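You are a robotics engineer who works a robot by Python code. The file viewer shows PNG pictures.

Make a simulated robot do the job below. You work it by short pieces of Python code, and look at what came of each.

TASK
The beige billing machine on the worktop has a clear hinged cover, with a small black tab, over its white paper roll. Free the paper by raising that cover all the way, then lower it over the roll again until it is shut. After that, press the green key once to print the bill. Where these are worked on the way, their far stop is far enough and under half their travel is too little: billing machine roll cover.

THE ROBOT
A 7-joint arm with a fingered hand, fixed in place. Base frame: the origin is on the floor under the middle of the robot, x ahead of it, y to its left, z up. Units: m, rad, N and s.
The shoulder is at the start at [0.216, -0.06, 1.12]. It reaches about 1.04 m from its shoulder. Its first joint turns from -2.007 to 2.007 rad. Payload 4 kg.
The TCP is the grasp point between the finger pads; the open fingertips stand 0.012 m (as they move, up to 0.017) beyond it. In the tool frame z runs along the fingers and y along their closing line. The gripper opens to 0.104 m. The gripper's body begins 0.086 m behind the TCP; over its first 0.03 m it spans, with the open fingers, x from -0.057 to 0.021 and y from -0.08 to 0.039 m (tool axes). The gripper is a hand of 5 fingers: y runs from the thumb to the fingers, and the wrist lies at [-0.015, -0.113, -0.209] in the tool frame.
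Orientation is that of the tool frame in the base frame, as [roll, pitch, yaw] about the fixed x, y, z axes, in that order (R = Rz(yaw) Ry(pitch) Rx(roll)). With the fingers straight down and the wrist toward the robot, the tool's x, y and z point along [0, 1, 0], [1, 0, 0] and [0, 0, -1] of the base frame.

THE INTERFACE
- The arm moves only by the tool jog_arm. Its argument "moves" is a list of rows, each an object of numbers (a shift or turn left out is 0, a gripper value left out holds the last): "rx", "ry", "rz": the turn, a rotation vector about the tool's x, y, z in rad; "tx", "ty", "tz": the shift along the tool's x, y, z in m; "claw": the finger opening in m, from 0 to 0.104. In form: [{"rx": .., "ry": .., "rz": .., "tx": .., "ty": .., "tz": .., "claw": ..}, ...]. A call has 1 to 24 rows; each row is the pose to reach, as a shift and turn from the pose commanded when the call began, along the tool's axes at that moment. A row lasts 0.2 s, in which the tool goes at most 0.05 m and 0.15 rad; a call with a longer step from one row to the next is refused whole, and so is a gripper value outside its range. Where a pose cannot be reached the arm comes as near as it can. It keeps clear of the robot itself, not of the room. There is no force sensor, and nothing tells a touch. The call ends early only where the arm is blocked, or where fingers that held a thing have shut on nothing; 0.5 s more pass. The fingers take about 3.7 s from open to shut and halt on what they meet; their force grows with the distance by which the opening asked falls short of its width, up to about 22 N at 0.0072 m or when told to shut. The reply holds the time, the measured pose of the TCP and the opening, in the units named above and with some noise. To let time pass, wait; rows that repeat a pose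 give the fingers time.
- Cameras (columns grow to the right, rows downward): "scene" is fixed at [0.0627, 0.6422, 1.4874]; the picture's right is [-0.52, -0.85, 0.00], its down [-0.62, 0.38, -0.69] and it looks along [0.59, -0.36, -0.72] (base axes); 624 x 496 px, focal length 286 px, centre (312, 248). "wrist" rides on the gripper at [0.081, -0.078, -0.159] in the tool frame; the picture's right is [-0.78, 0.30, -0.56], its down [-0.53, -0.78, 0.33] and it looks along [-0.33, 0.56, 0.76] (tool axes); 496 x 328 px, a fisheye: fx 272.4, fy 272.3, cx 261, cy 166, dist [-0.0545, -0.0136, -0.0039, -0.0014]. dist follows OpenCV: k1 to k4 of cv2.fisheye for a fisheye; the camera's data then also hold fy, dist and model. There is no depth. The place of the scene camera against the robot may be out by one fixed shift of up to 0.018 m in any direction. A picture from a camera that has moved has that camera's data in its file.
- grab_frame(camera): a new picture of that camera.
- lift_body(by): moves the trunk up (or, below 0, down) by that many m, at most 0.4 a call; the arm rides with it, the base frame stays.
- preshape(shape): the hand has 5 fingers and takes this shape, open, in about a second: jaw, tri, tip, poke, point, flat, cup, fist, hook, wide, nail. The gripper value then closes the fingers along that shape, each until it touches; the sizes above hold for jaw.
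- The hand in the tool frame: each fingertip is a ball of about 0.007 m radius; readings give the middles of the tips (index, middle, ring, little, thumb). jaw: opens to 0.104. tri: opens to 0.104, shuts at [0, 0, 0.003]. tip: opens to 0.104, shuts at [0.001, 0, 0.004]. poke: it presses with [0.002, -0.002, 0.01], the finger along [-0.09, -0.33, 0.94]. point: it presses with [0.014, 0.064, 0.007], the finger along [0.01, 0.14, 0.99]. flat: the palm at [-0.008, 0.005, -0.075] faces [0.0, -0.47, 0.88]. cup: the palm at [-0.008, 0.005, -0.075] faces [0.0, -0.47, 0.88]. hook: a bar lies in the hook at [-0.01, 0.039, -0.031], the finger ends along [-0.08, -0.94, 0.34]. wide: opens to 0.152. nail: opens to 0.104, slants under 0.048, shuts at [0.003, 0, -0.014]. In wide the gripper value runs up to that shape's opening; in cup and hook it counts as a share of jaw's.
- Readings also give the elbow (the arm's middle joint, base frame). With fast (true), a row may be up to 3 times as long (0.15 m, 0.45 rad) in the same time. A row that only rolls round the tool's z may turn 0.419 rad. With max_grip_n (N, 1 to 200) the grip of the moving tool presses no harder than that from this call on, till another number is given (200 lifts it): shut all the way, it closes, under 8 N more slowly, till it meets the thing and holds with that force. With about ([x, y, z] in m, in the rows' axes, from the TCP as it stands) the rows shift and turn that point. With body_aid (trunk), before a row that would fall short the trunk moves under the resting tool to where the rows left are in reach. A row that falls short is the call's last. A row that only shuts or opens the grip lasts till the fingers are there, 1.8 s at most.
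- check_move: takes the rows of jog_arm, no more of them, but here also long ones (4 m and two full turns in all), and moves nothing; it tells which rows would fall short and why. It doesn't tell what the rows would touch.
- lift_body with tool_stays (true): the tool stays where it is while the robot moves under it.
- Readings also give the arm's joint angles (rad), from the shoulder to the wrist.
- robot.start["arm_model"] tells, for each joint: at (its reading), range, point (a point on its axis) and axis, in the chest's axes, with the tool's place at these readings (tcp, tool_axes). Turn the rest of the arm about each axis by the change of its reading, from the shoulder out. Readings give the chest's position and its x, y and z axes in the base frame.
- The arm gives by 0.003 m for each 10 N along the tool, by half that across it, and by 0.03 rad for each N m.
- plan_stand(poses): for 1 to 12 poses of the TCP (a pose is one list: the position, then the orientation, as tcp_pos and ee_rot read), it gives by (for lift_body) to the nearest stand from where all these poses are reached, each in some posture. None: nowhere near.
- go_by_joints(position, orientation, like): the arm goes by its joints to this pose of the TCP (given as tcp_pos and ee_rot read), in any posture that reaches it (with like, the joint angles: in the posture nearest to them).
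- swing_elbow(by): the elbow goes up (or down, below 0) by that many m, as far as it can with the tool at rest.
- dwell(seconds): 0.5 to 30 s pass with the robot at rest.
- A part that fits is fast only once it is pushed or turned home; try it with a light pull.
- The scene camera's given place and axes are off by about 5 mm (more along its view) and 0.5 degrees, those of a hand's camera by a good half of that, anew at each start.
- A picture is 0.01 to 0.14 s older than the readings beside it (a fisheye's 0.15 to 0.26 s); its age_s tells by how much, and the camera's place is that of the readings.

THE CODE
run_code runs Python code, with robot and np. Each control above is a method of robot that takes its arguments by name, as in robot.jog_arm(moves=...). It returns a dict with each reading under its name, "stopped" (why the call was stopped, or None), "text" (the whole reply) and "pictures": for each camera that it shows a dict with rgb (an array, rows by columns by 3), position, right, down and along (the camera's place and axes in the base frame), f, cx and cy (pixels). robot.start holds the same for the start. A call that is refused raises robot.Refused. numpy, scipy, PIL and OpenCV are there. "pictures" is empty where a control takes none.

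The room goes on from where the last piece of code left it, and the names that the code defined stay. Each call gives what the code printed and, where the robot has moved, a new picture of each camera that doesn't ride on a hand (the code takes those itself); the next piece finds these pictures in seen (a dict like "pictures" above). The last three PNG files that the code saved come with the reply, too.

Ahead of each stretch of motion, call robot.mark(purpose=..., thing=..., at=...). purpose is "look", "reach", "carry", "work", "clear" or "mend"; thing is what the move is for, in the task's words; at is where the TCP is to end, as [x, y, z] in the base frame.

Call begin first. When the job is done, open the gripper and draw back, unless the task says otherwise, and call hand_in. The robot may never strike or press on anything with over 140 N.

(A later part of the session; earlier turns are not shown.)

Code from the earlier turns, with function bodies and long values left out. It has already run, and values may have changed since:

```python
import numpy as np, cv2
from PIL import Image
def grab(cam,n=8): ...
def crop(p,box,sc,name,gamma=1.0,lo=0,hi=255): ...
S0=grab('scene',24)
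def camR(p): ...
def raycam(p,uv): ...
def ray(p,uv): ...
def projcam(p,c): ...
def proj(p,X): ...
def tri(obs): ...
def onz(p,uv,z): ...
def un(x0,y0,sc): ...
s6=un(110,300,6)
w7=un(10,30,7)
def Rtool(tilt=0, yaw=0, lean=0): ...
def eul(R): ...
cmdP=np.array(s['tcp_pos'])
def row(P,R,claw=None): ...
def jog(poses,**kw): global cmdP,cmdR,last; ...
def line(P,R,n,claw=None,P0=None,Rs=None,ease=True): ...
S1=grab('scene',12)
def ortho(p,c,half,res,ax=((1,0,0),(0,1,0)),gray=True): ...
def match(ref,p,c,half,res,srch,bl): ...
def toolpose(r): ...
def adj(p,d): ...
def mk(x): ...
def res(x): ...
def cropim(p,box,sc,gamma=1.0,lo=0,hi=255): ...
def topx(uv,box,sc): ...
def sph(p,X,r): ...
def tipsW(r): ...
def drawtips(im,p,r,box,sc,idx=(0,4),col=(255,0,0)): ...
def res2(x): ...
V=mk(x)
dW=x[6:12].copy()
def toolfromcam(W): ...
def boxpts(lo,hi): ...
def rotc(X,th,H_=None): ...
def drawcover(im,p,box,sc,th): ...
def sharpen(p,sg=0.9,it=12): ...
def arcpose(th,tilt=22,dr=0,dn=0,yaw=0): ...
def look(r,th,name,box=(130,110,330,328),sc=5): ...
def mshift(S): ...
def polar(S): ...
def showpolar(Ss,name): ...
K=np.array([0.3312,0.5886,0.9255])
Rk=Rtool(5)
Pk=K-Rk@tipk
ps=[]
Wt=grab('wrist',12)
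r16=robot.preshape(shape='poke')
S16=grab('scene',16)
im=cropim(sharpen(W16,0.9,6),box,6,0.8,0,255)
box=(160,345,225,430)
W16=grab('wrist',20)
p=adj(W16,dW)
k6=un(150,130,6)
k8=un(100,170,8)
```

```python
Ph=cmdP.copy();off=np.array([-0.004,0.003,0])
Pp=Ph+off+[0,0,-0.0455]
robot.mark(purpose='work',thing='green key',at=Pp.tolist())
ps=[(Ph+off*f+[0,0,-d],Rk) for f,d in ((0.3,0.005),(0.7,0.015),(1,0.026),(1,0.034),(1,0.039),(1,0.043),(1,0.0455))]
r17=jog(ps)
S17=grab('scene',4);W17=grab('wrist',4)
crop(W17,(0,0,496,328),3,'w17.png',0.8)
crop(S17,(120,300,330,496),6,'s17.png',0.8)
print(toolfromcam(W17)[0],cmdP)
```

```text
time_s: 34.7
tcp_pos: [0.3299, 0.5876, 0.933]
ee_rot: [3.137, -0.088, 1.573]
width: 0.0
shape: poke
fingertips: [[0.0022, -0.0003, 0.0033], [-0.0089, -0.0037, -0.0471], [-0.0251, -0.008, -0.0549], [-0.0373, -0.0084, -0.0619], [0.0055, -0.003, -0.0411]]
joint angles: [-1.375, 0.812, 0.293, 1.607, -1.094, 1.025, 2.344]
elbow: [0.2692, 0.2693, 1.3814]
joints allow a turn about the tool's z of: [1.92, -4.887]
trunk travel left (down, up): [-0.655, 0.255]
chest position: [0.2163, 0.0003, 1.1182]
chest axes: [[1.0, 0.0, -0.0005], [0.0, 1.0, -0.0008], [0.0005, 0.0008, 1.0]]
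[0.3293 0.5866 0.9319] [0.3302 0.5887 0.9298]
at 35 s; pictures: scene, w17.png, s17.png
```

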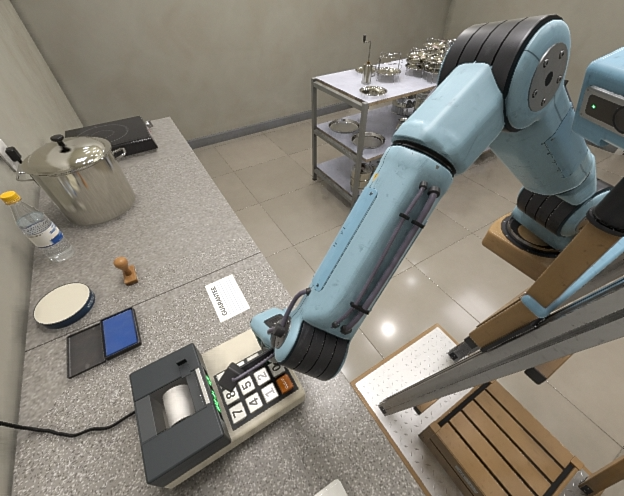

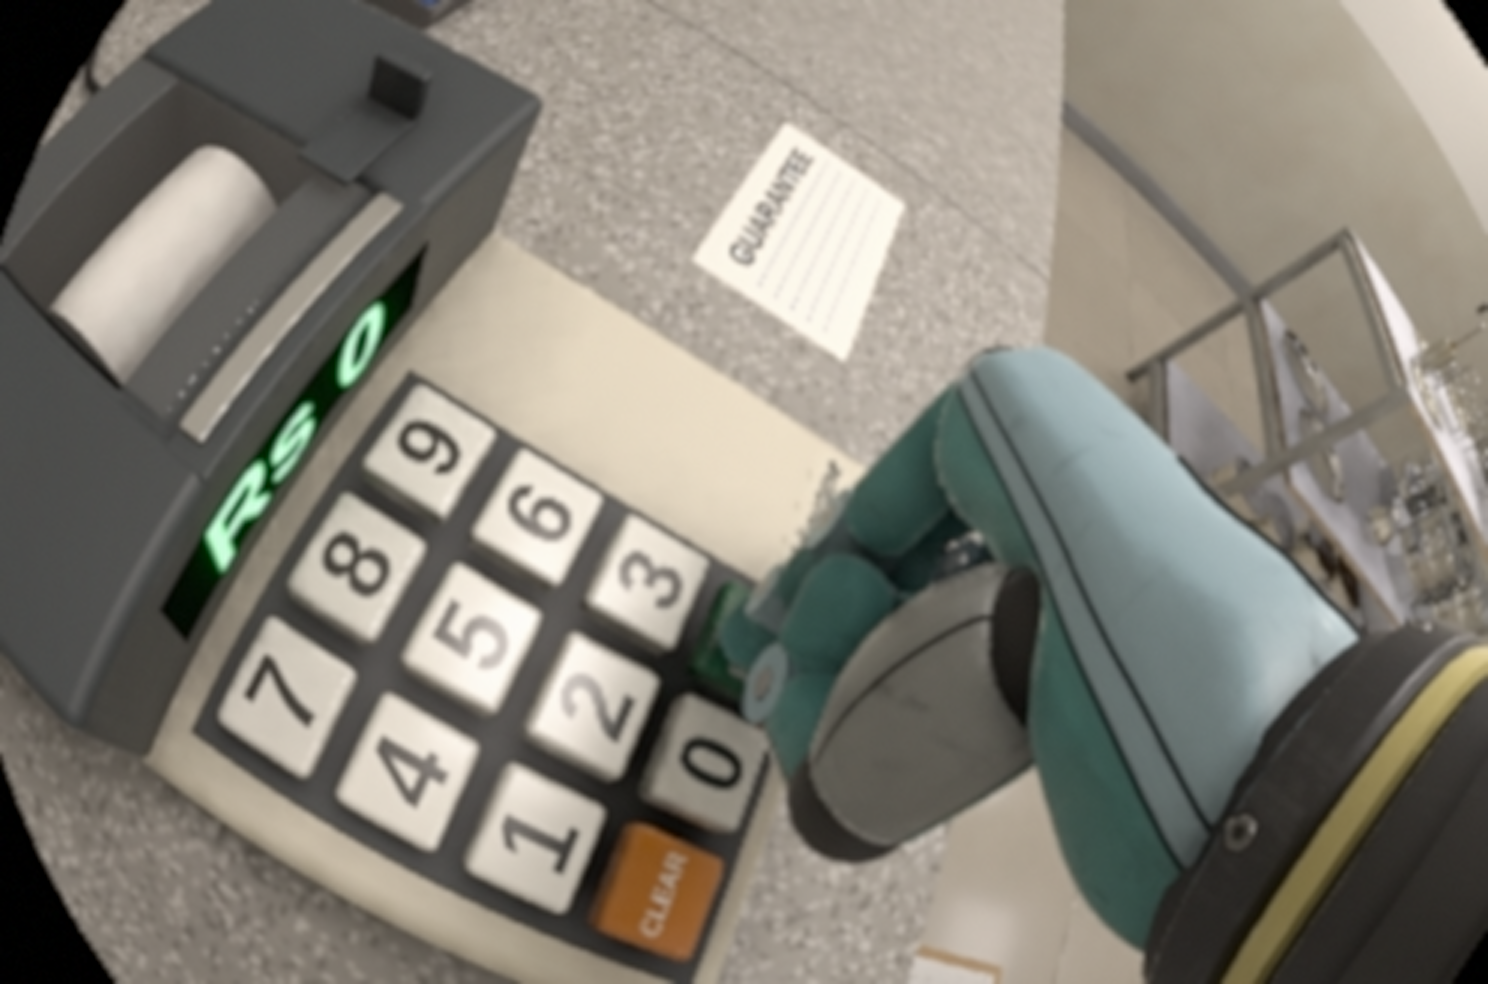

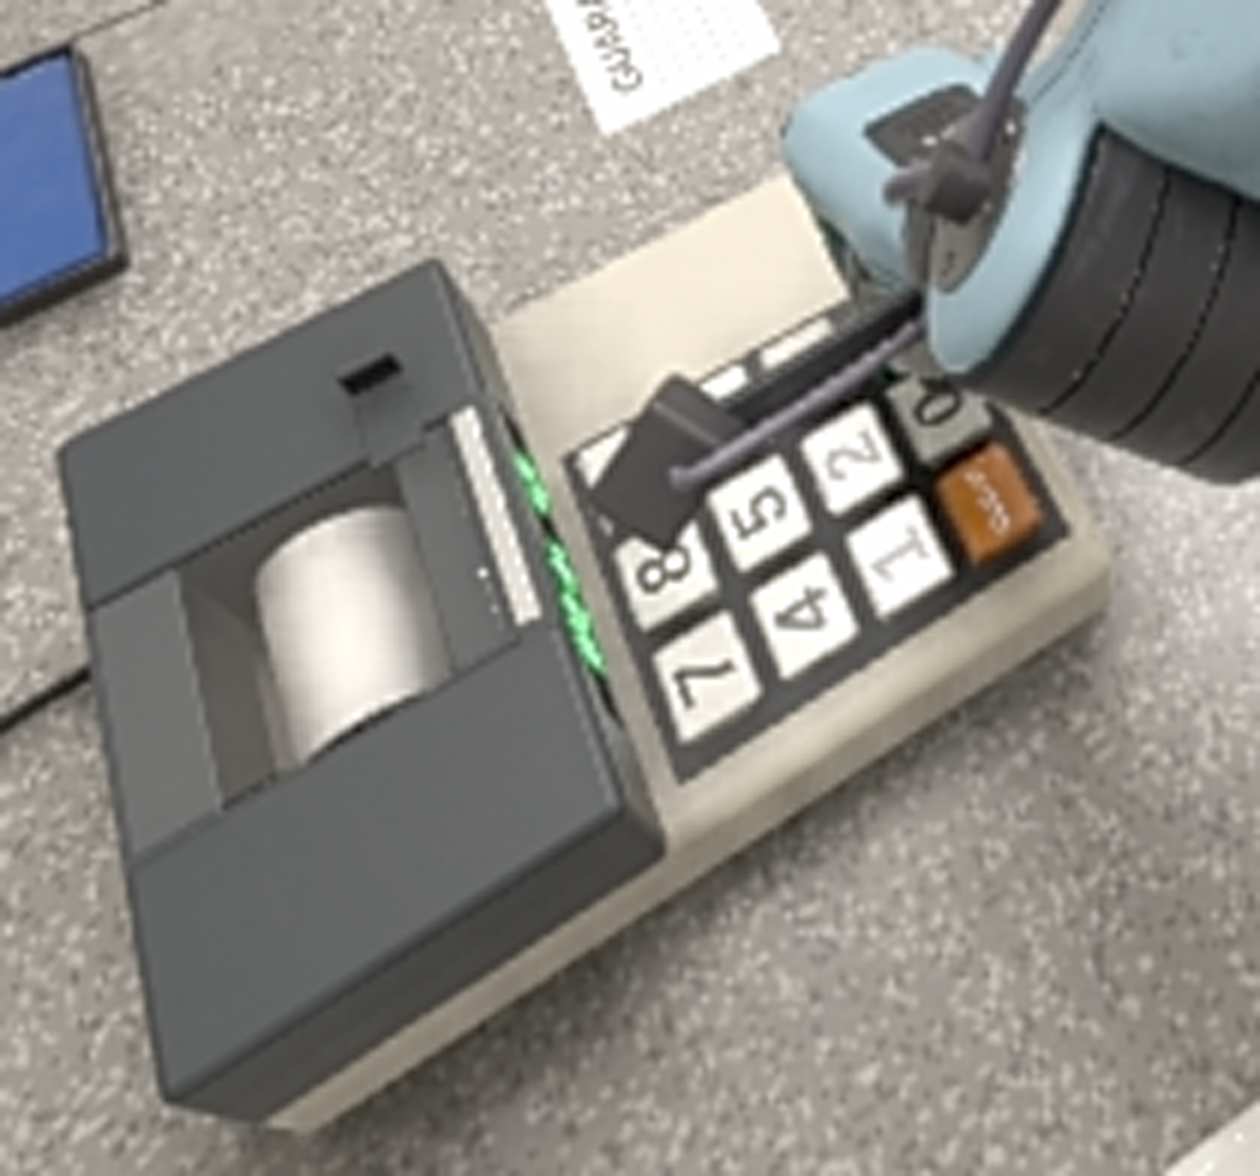

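```python
W17=grab('wrist',30);print(toolfromcam(W17)[0],cmdP)
ims=[]
for W in (W16,W17):
    a=ortho(sharpen(adj(W,dW),0.9,8),(0.313,0.608,0.927),0.045,0.0001,((1,0,0),(0,-1,0)),False)
    im=np.ascontiguousarray((np.clip((a-3)/200,0,1)**0.55*255).astype(np.uint8));ims.append(im)
Image.fromarray(np.hstack(ims)).save('o17.png')
```

```text
[0.3293 0.5866 0.9319] [0.3302 0.5887 0.9298]
at 35 s; pictures: o17.png
```

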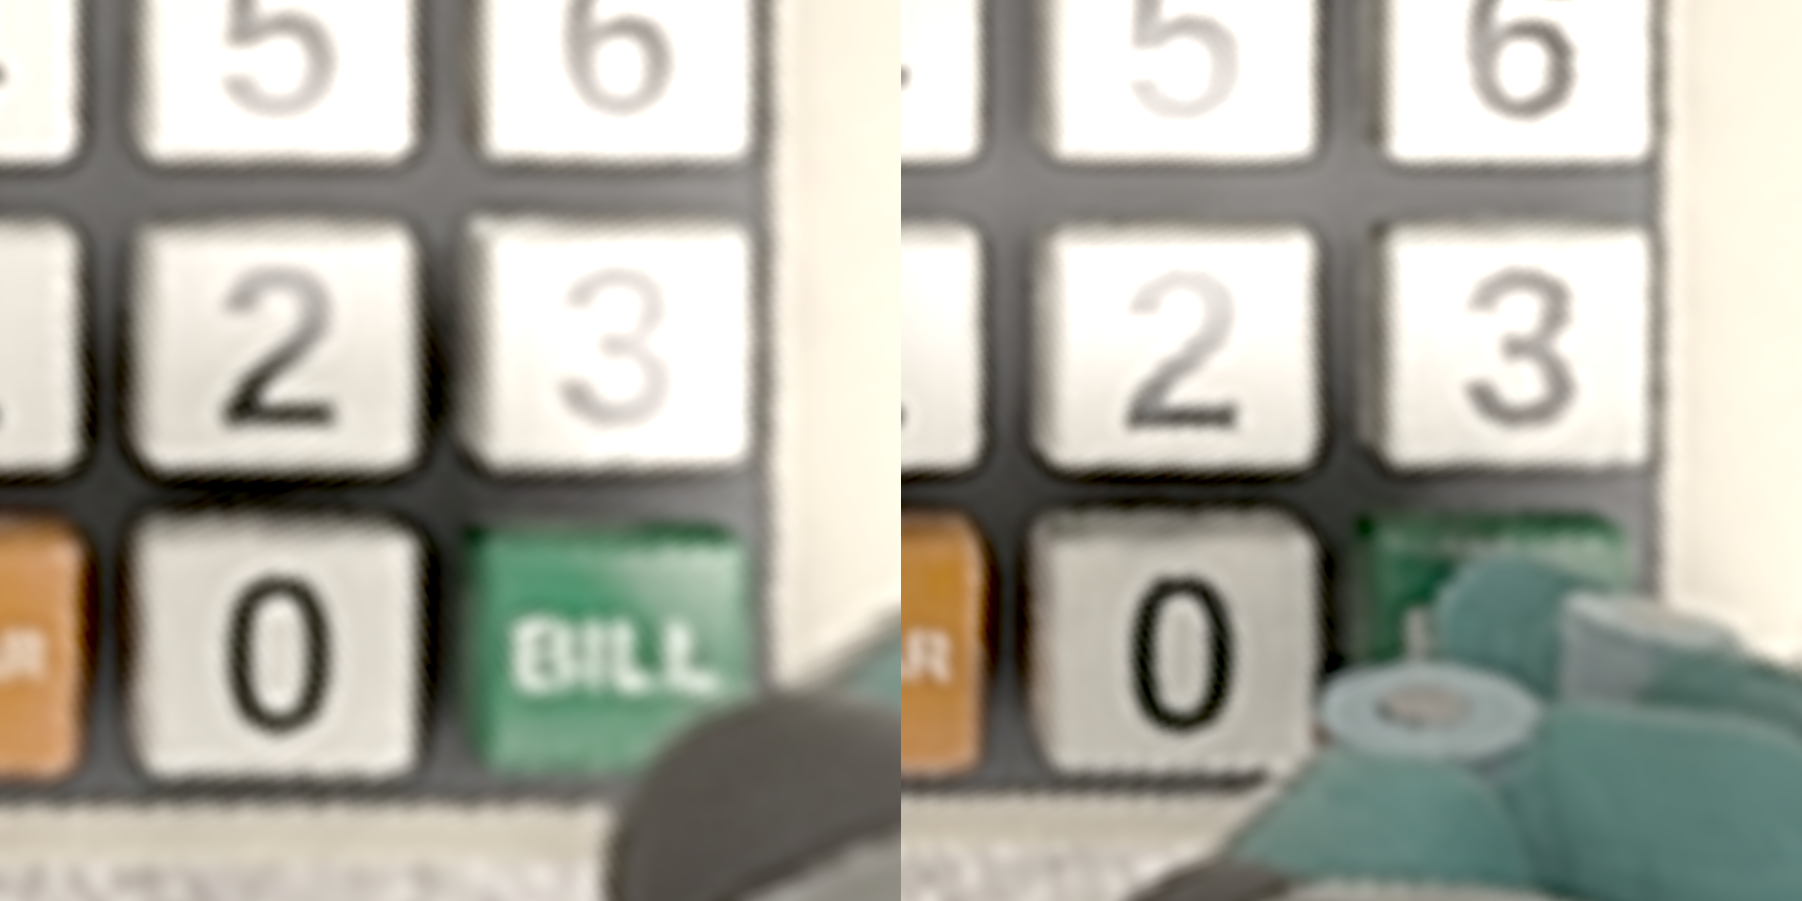

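```python
robot.mark(purpose='work',thing='green key',at=(Pp+[0,0,-0.003]).tolist())
r18=jog([(Pp+[0,0,-0.003],Rk)])
S18=grab('scene',4);W18=grab('wrist',12)
crop(W18,(0,0,496,328),3,'w18.png',0.8)
print(toolfromcam(W18)[0],cmdP)
ims=[]
for W in (W17,W18):
    a=ortho(sharpen(adj(W,dW),0.9,8),(0.313,0.608,0.927),0.045,0.0001,((1,0,0),(0,-1,0)),False)
    ims.append((np.clip((a-3)/200,0,1)**0.55*255).astype(np.uint8))
Image.fromarray(np.hstack(ims)).save('o18.png')
```

```text
time_s: 35.5
tcp_pos: [0.3317, 0.5886, 0.9326]
ee_rot: [3.133, -0.089, 1.572]
width: 0.0
shape: poke
fingertips: [[0.0022, -0.0003, 0.0033], [-0.0089, -0.0037, -0.0471], [-0.0251, -0.008, -0.0549], [-0.0373, -0.0084, -0.0619], [0.0055, -0.003, -0.0411]]
joint angles: [-1.377, 0.812, 0.291, 1.607, -1.098, 1.023, 2.347]
elbow: [0.2692, 0.2693, 1.3814]
joints allow a turn about the tool's z of: [1.92, -4.887]
trunk travel left (down, up): [-0.655, 0.255]
chest position: [0.2163, 0.0001, 1.1183]
chest axes: [[1.0, 0.0, -0.0005], [0.0, 1.0, -0.0006], [0.0005, 0.0006, 1.0]]
[0.3289 0.5877 0.9321] [0.3302 0.5887 0.9268]
at 36 s; pictures: scene, w18.png, o18.png
```

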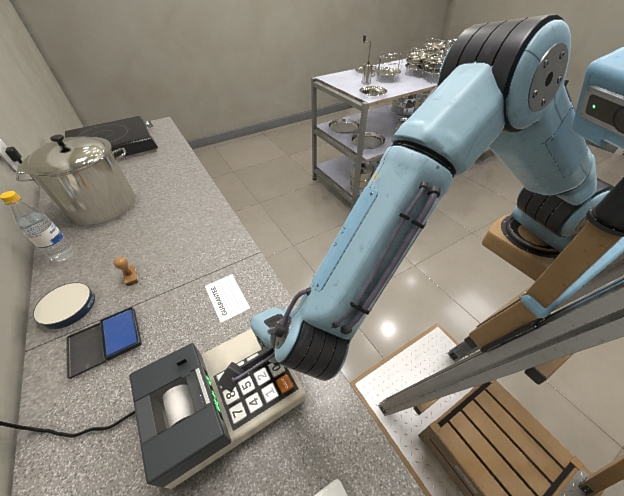

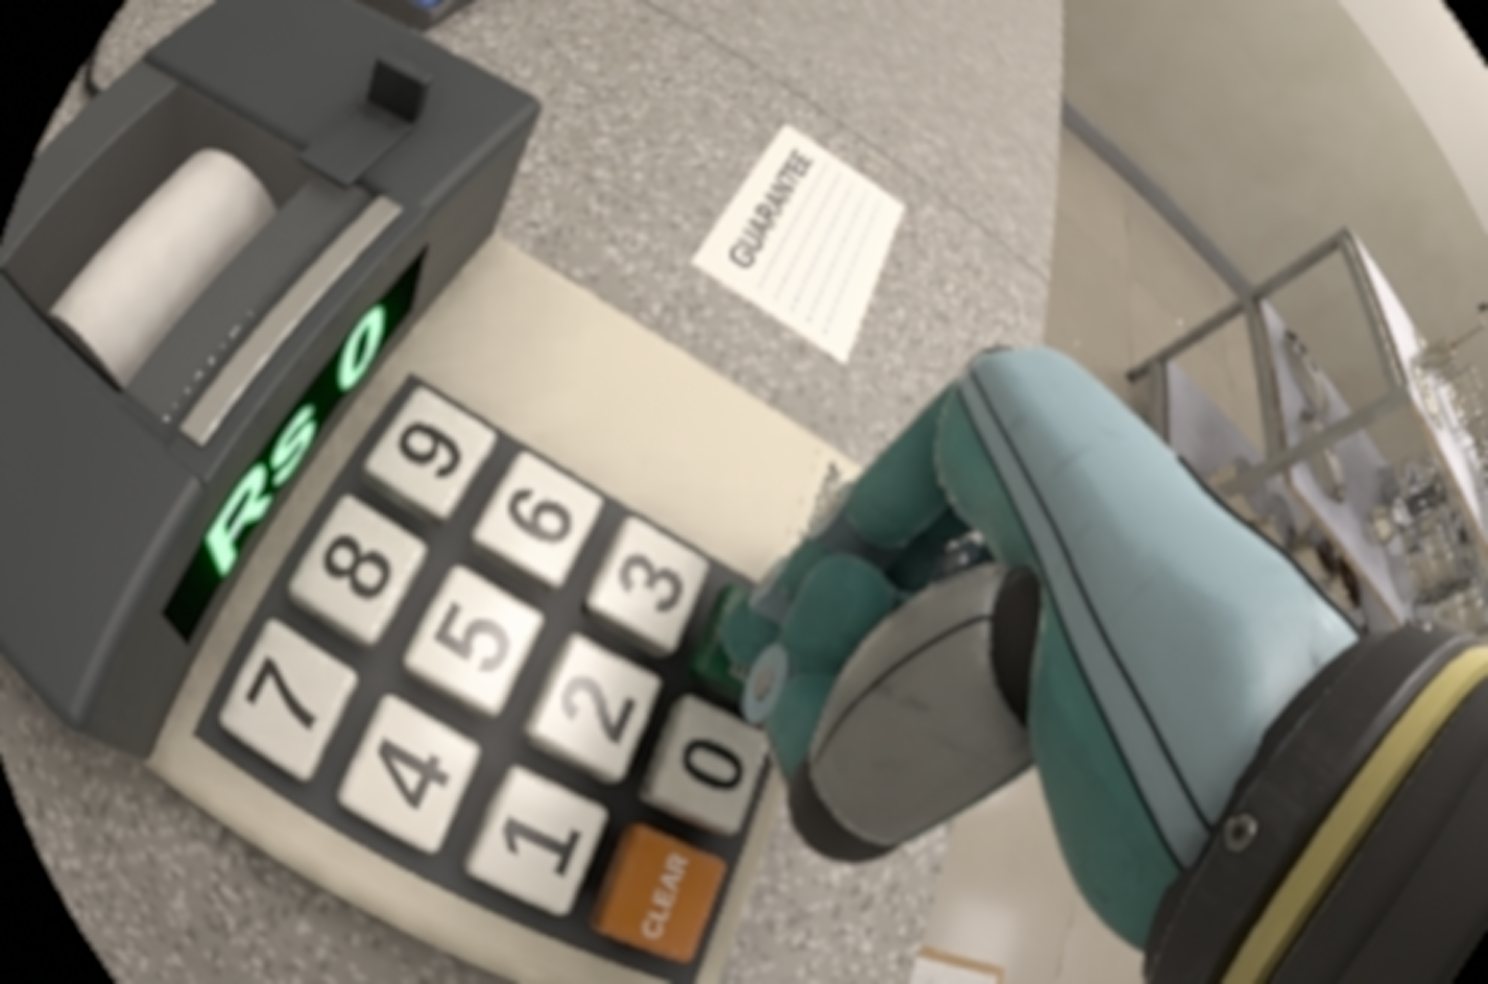

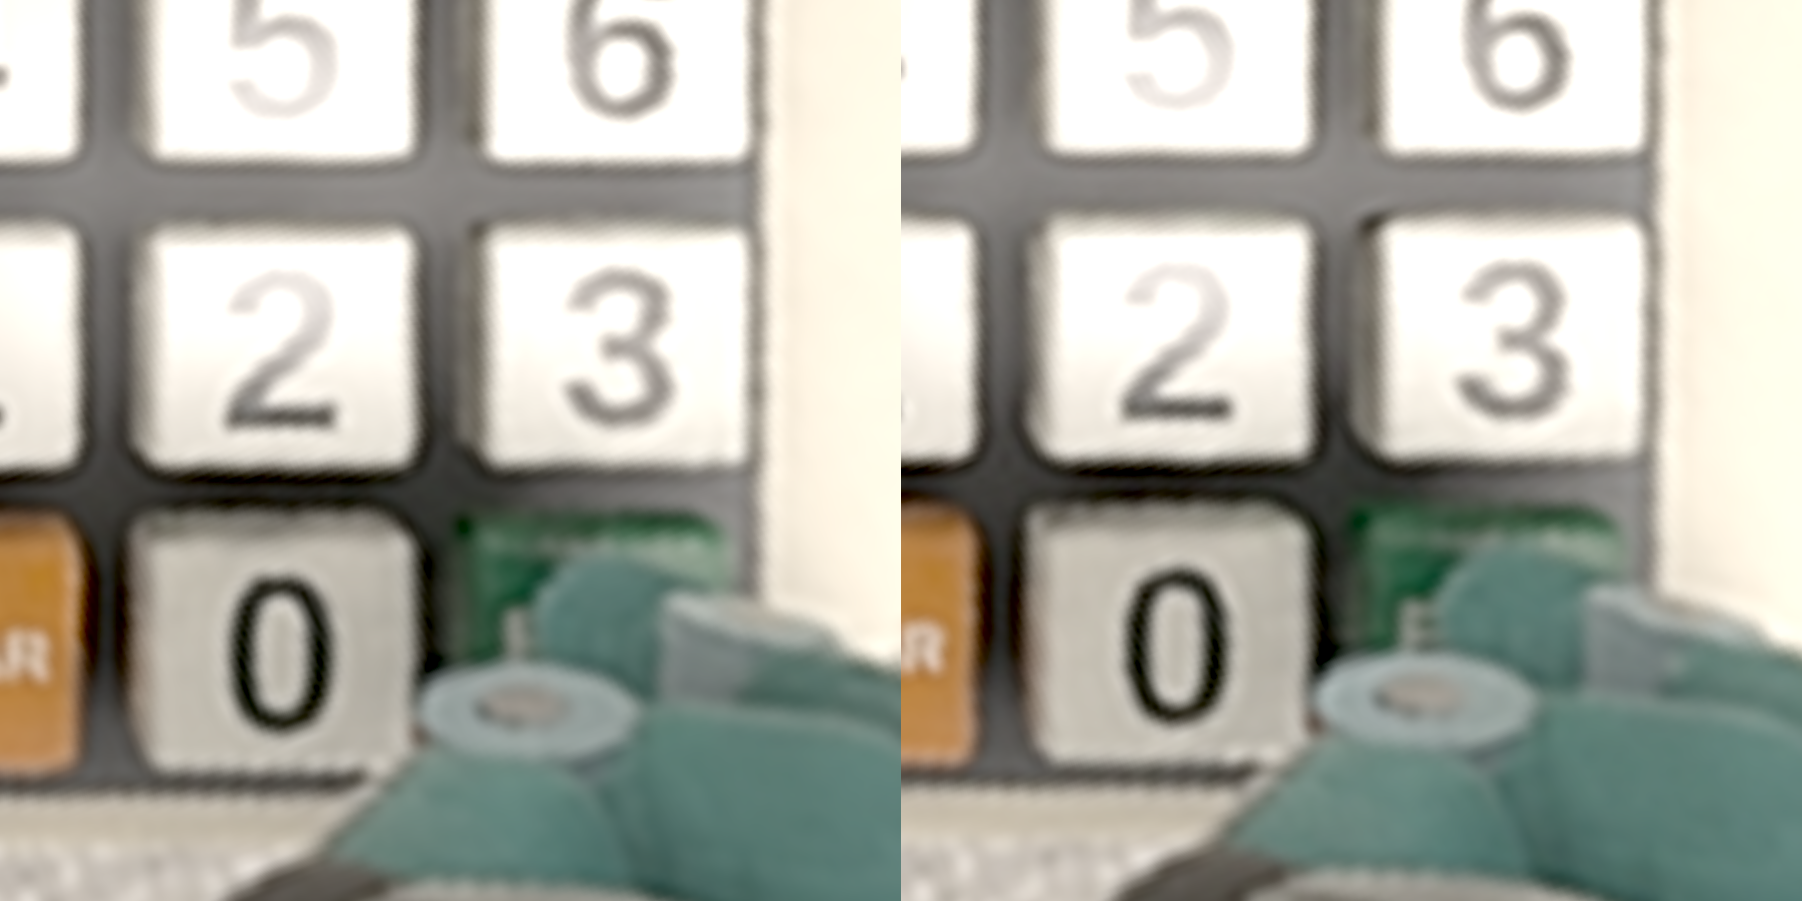

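```python
E=np.array([0.315,0.545,1.08])
robot.mark(purpose='clear',thing='green key',at=E.tolist())
A=cmdP.copy();B=A+[0,0,0.08];ps=[];n=8
for i in range(1,n+1):
    u=i/n;u=0.4*u+0.6*(3*u*u-2*u**3)
    ps.append(((1-u)**2*A+2*u*(1-u)*B+u*u*E,Rk))
r19=jog(ps)
Wa=grab('wrist',4);crop(Wa,(0,0,300,328),3,'w19a.png',0.8)
r19=robot.preshape(shape='jaw');print(r19['text'])
S19=grab('scene',12);W19=grab('wrist',12)
crop(W19,(0,0,496,328),3,'w19.png',0.8)
Image.fromarray(np.hstack([cropim(w,(110,300,330,496),4,0.8) for w in (S0,S19)])).save('s19.png');print(mshift(S19))
```

```text
time_s: 37.7
tcp_pos: [0.3143, 0.5447, 1.0818]
ee_rot: [3.138, -0.088, 1.576]
width: 0.0
shape: poke
fingertips: [[0.0018, 0.001, 0.0023], [-0.0089, -0.0037, -0.0471], [-0.0251, -0.008, -0.0549], [-0.0373, -0.0084, -0.0619], [0.0055, -0.003, -0.0411]]
joint angles: [-1.328, 0.529, 0.374, 1.676, -0.946, 1.164, 2.166]
elbow: [0.2579, 0.1848, 1.4663]
joints allow a turn about the tool's z of: [1.571, -4.887]
trunk travel left (down, up): [-0.655, 0.255]
chest position: [0.2163, 0.0003, 1.1184]
chest axes: [[1.0, 0.0, -0.0005], [0.0, 1.0, -0.0008], [0.0005, 0.0008, 1.0]]
time_s: 38.6
tcp_pos: [0.3141, 0.5444, 1.0815]
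ee_rot: [3.138, -0.088, 1.576]
width: 0.0979
shape: jaw
fingertips: [[0.0057, 0.054, 0.0031], [-0.0116, 0.0559, 0.0043], [-0.0269, 0.0525, 0.0014], [-0.0414, 0.0481, -0.0153], [0.0004, -0.057, 0.0026]]
joint angles: [-1.328, 0.529, 0.374, 1.676, -0.944, 1.164, 2.166]
elbow: [0.2579, 0.1848, 1.4663]
trunk travel left (down, up): [-0.655, 0.255]
chest position: [0.2163, 0.0002, 1.1184]
chest axes: [[1.0, 0.0, -0.0005], [0.0, 1.0, -0.0008], [0.0005, 0.0008, 1.0]]
[-0.    0.01]
at 39 s; pictures: scene, w19a.png, w19.png, s19.png
```

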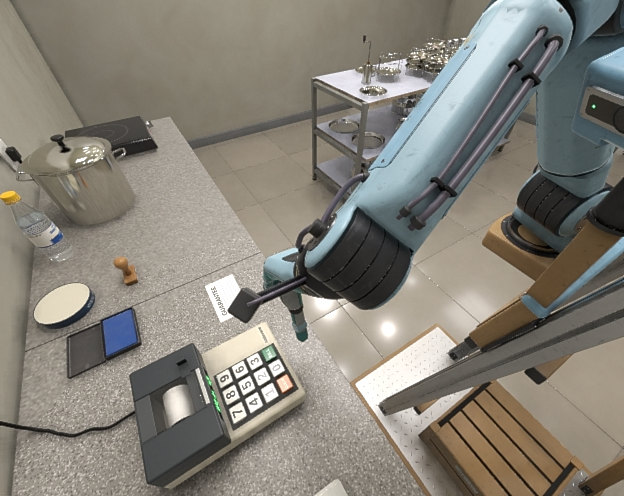

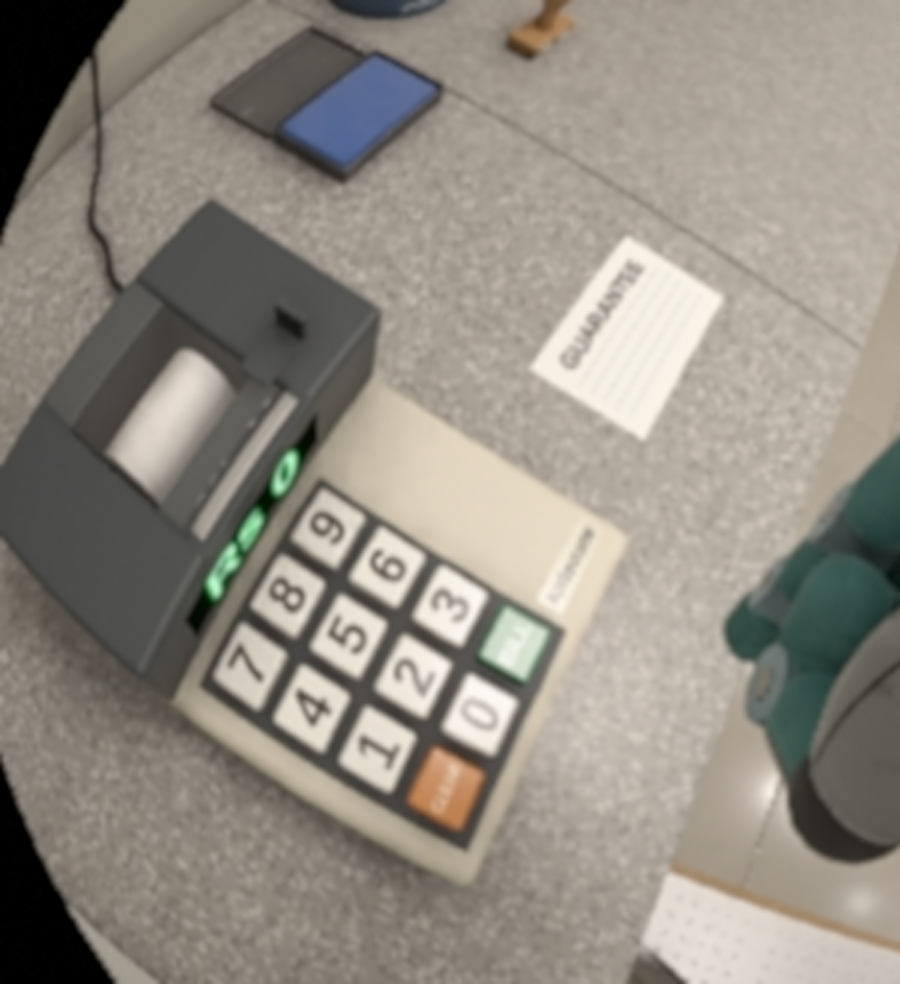

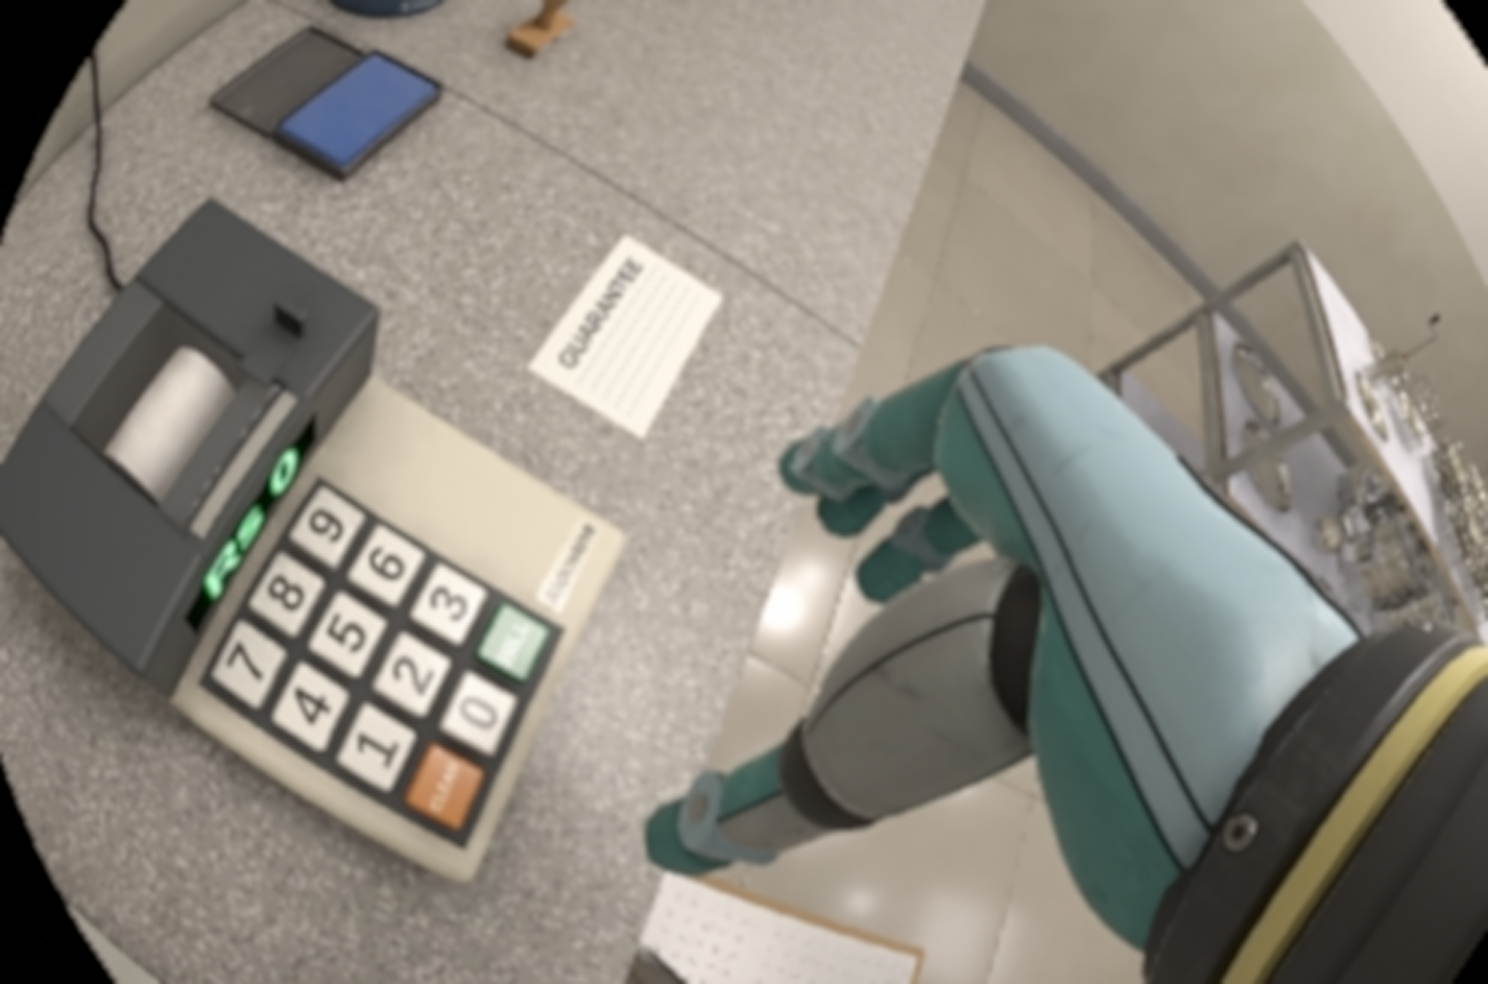

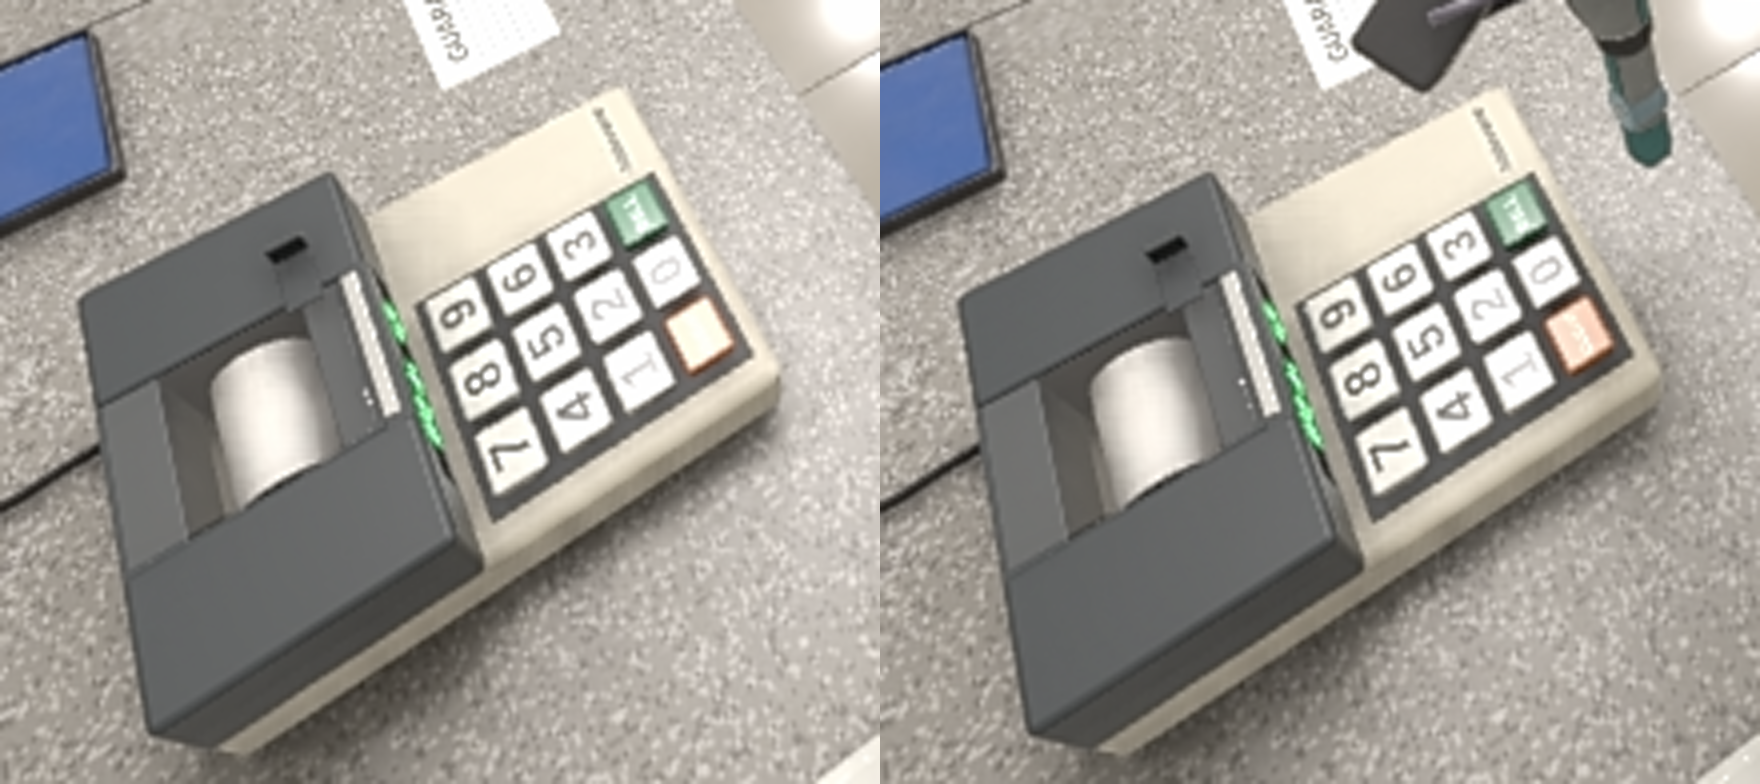

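```python
r=robot.dwell(seconds=3);print(r['tcp_pos'],r['width'])
W20=grab('wrist',12);crop(sharpen(W20,0.9,6),(0,50,220,300),5,'w20.png',0.8)
```

```text
[0.3141, 0.5444, 1.0816] 0.1003
at 42 s; pictures: scene, w20.png
```

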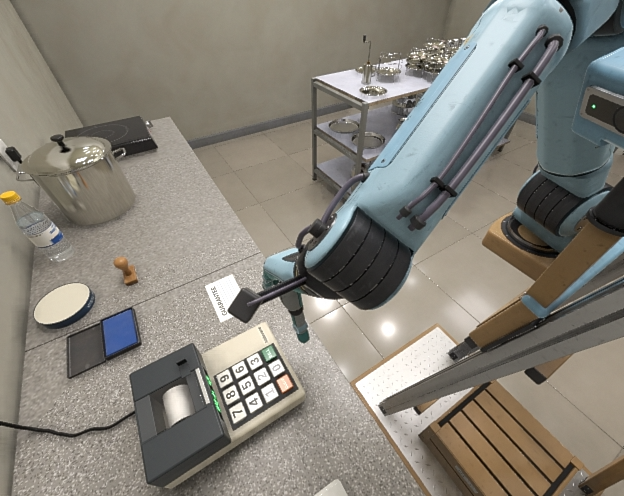

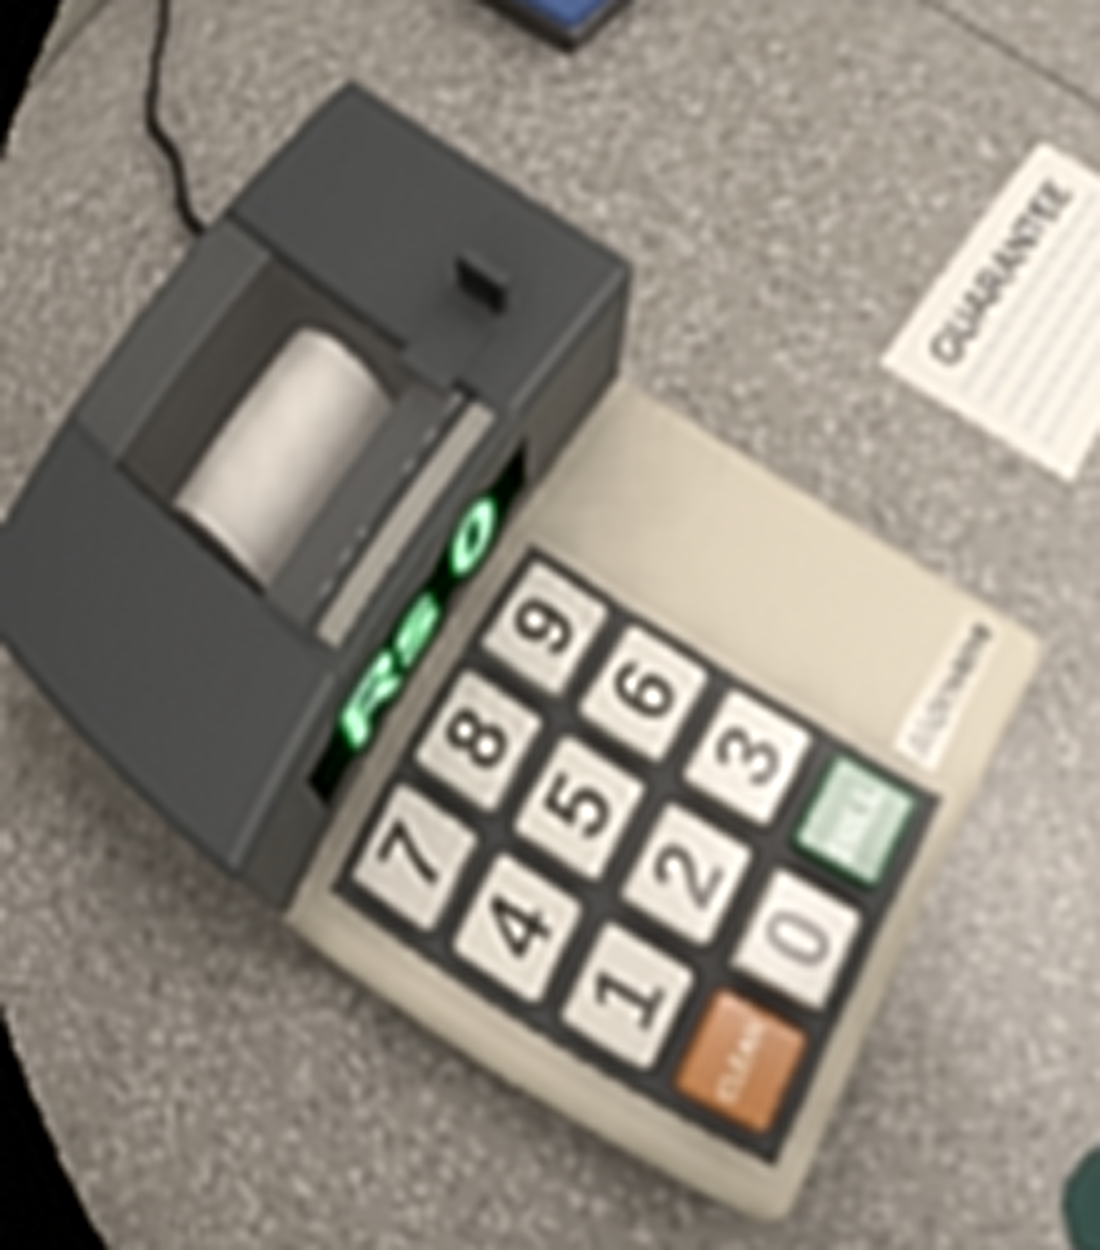

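Request:
hand_in()

```text
Handed in.
```

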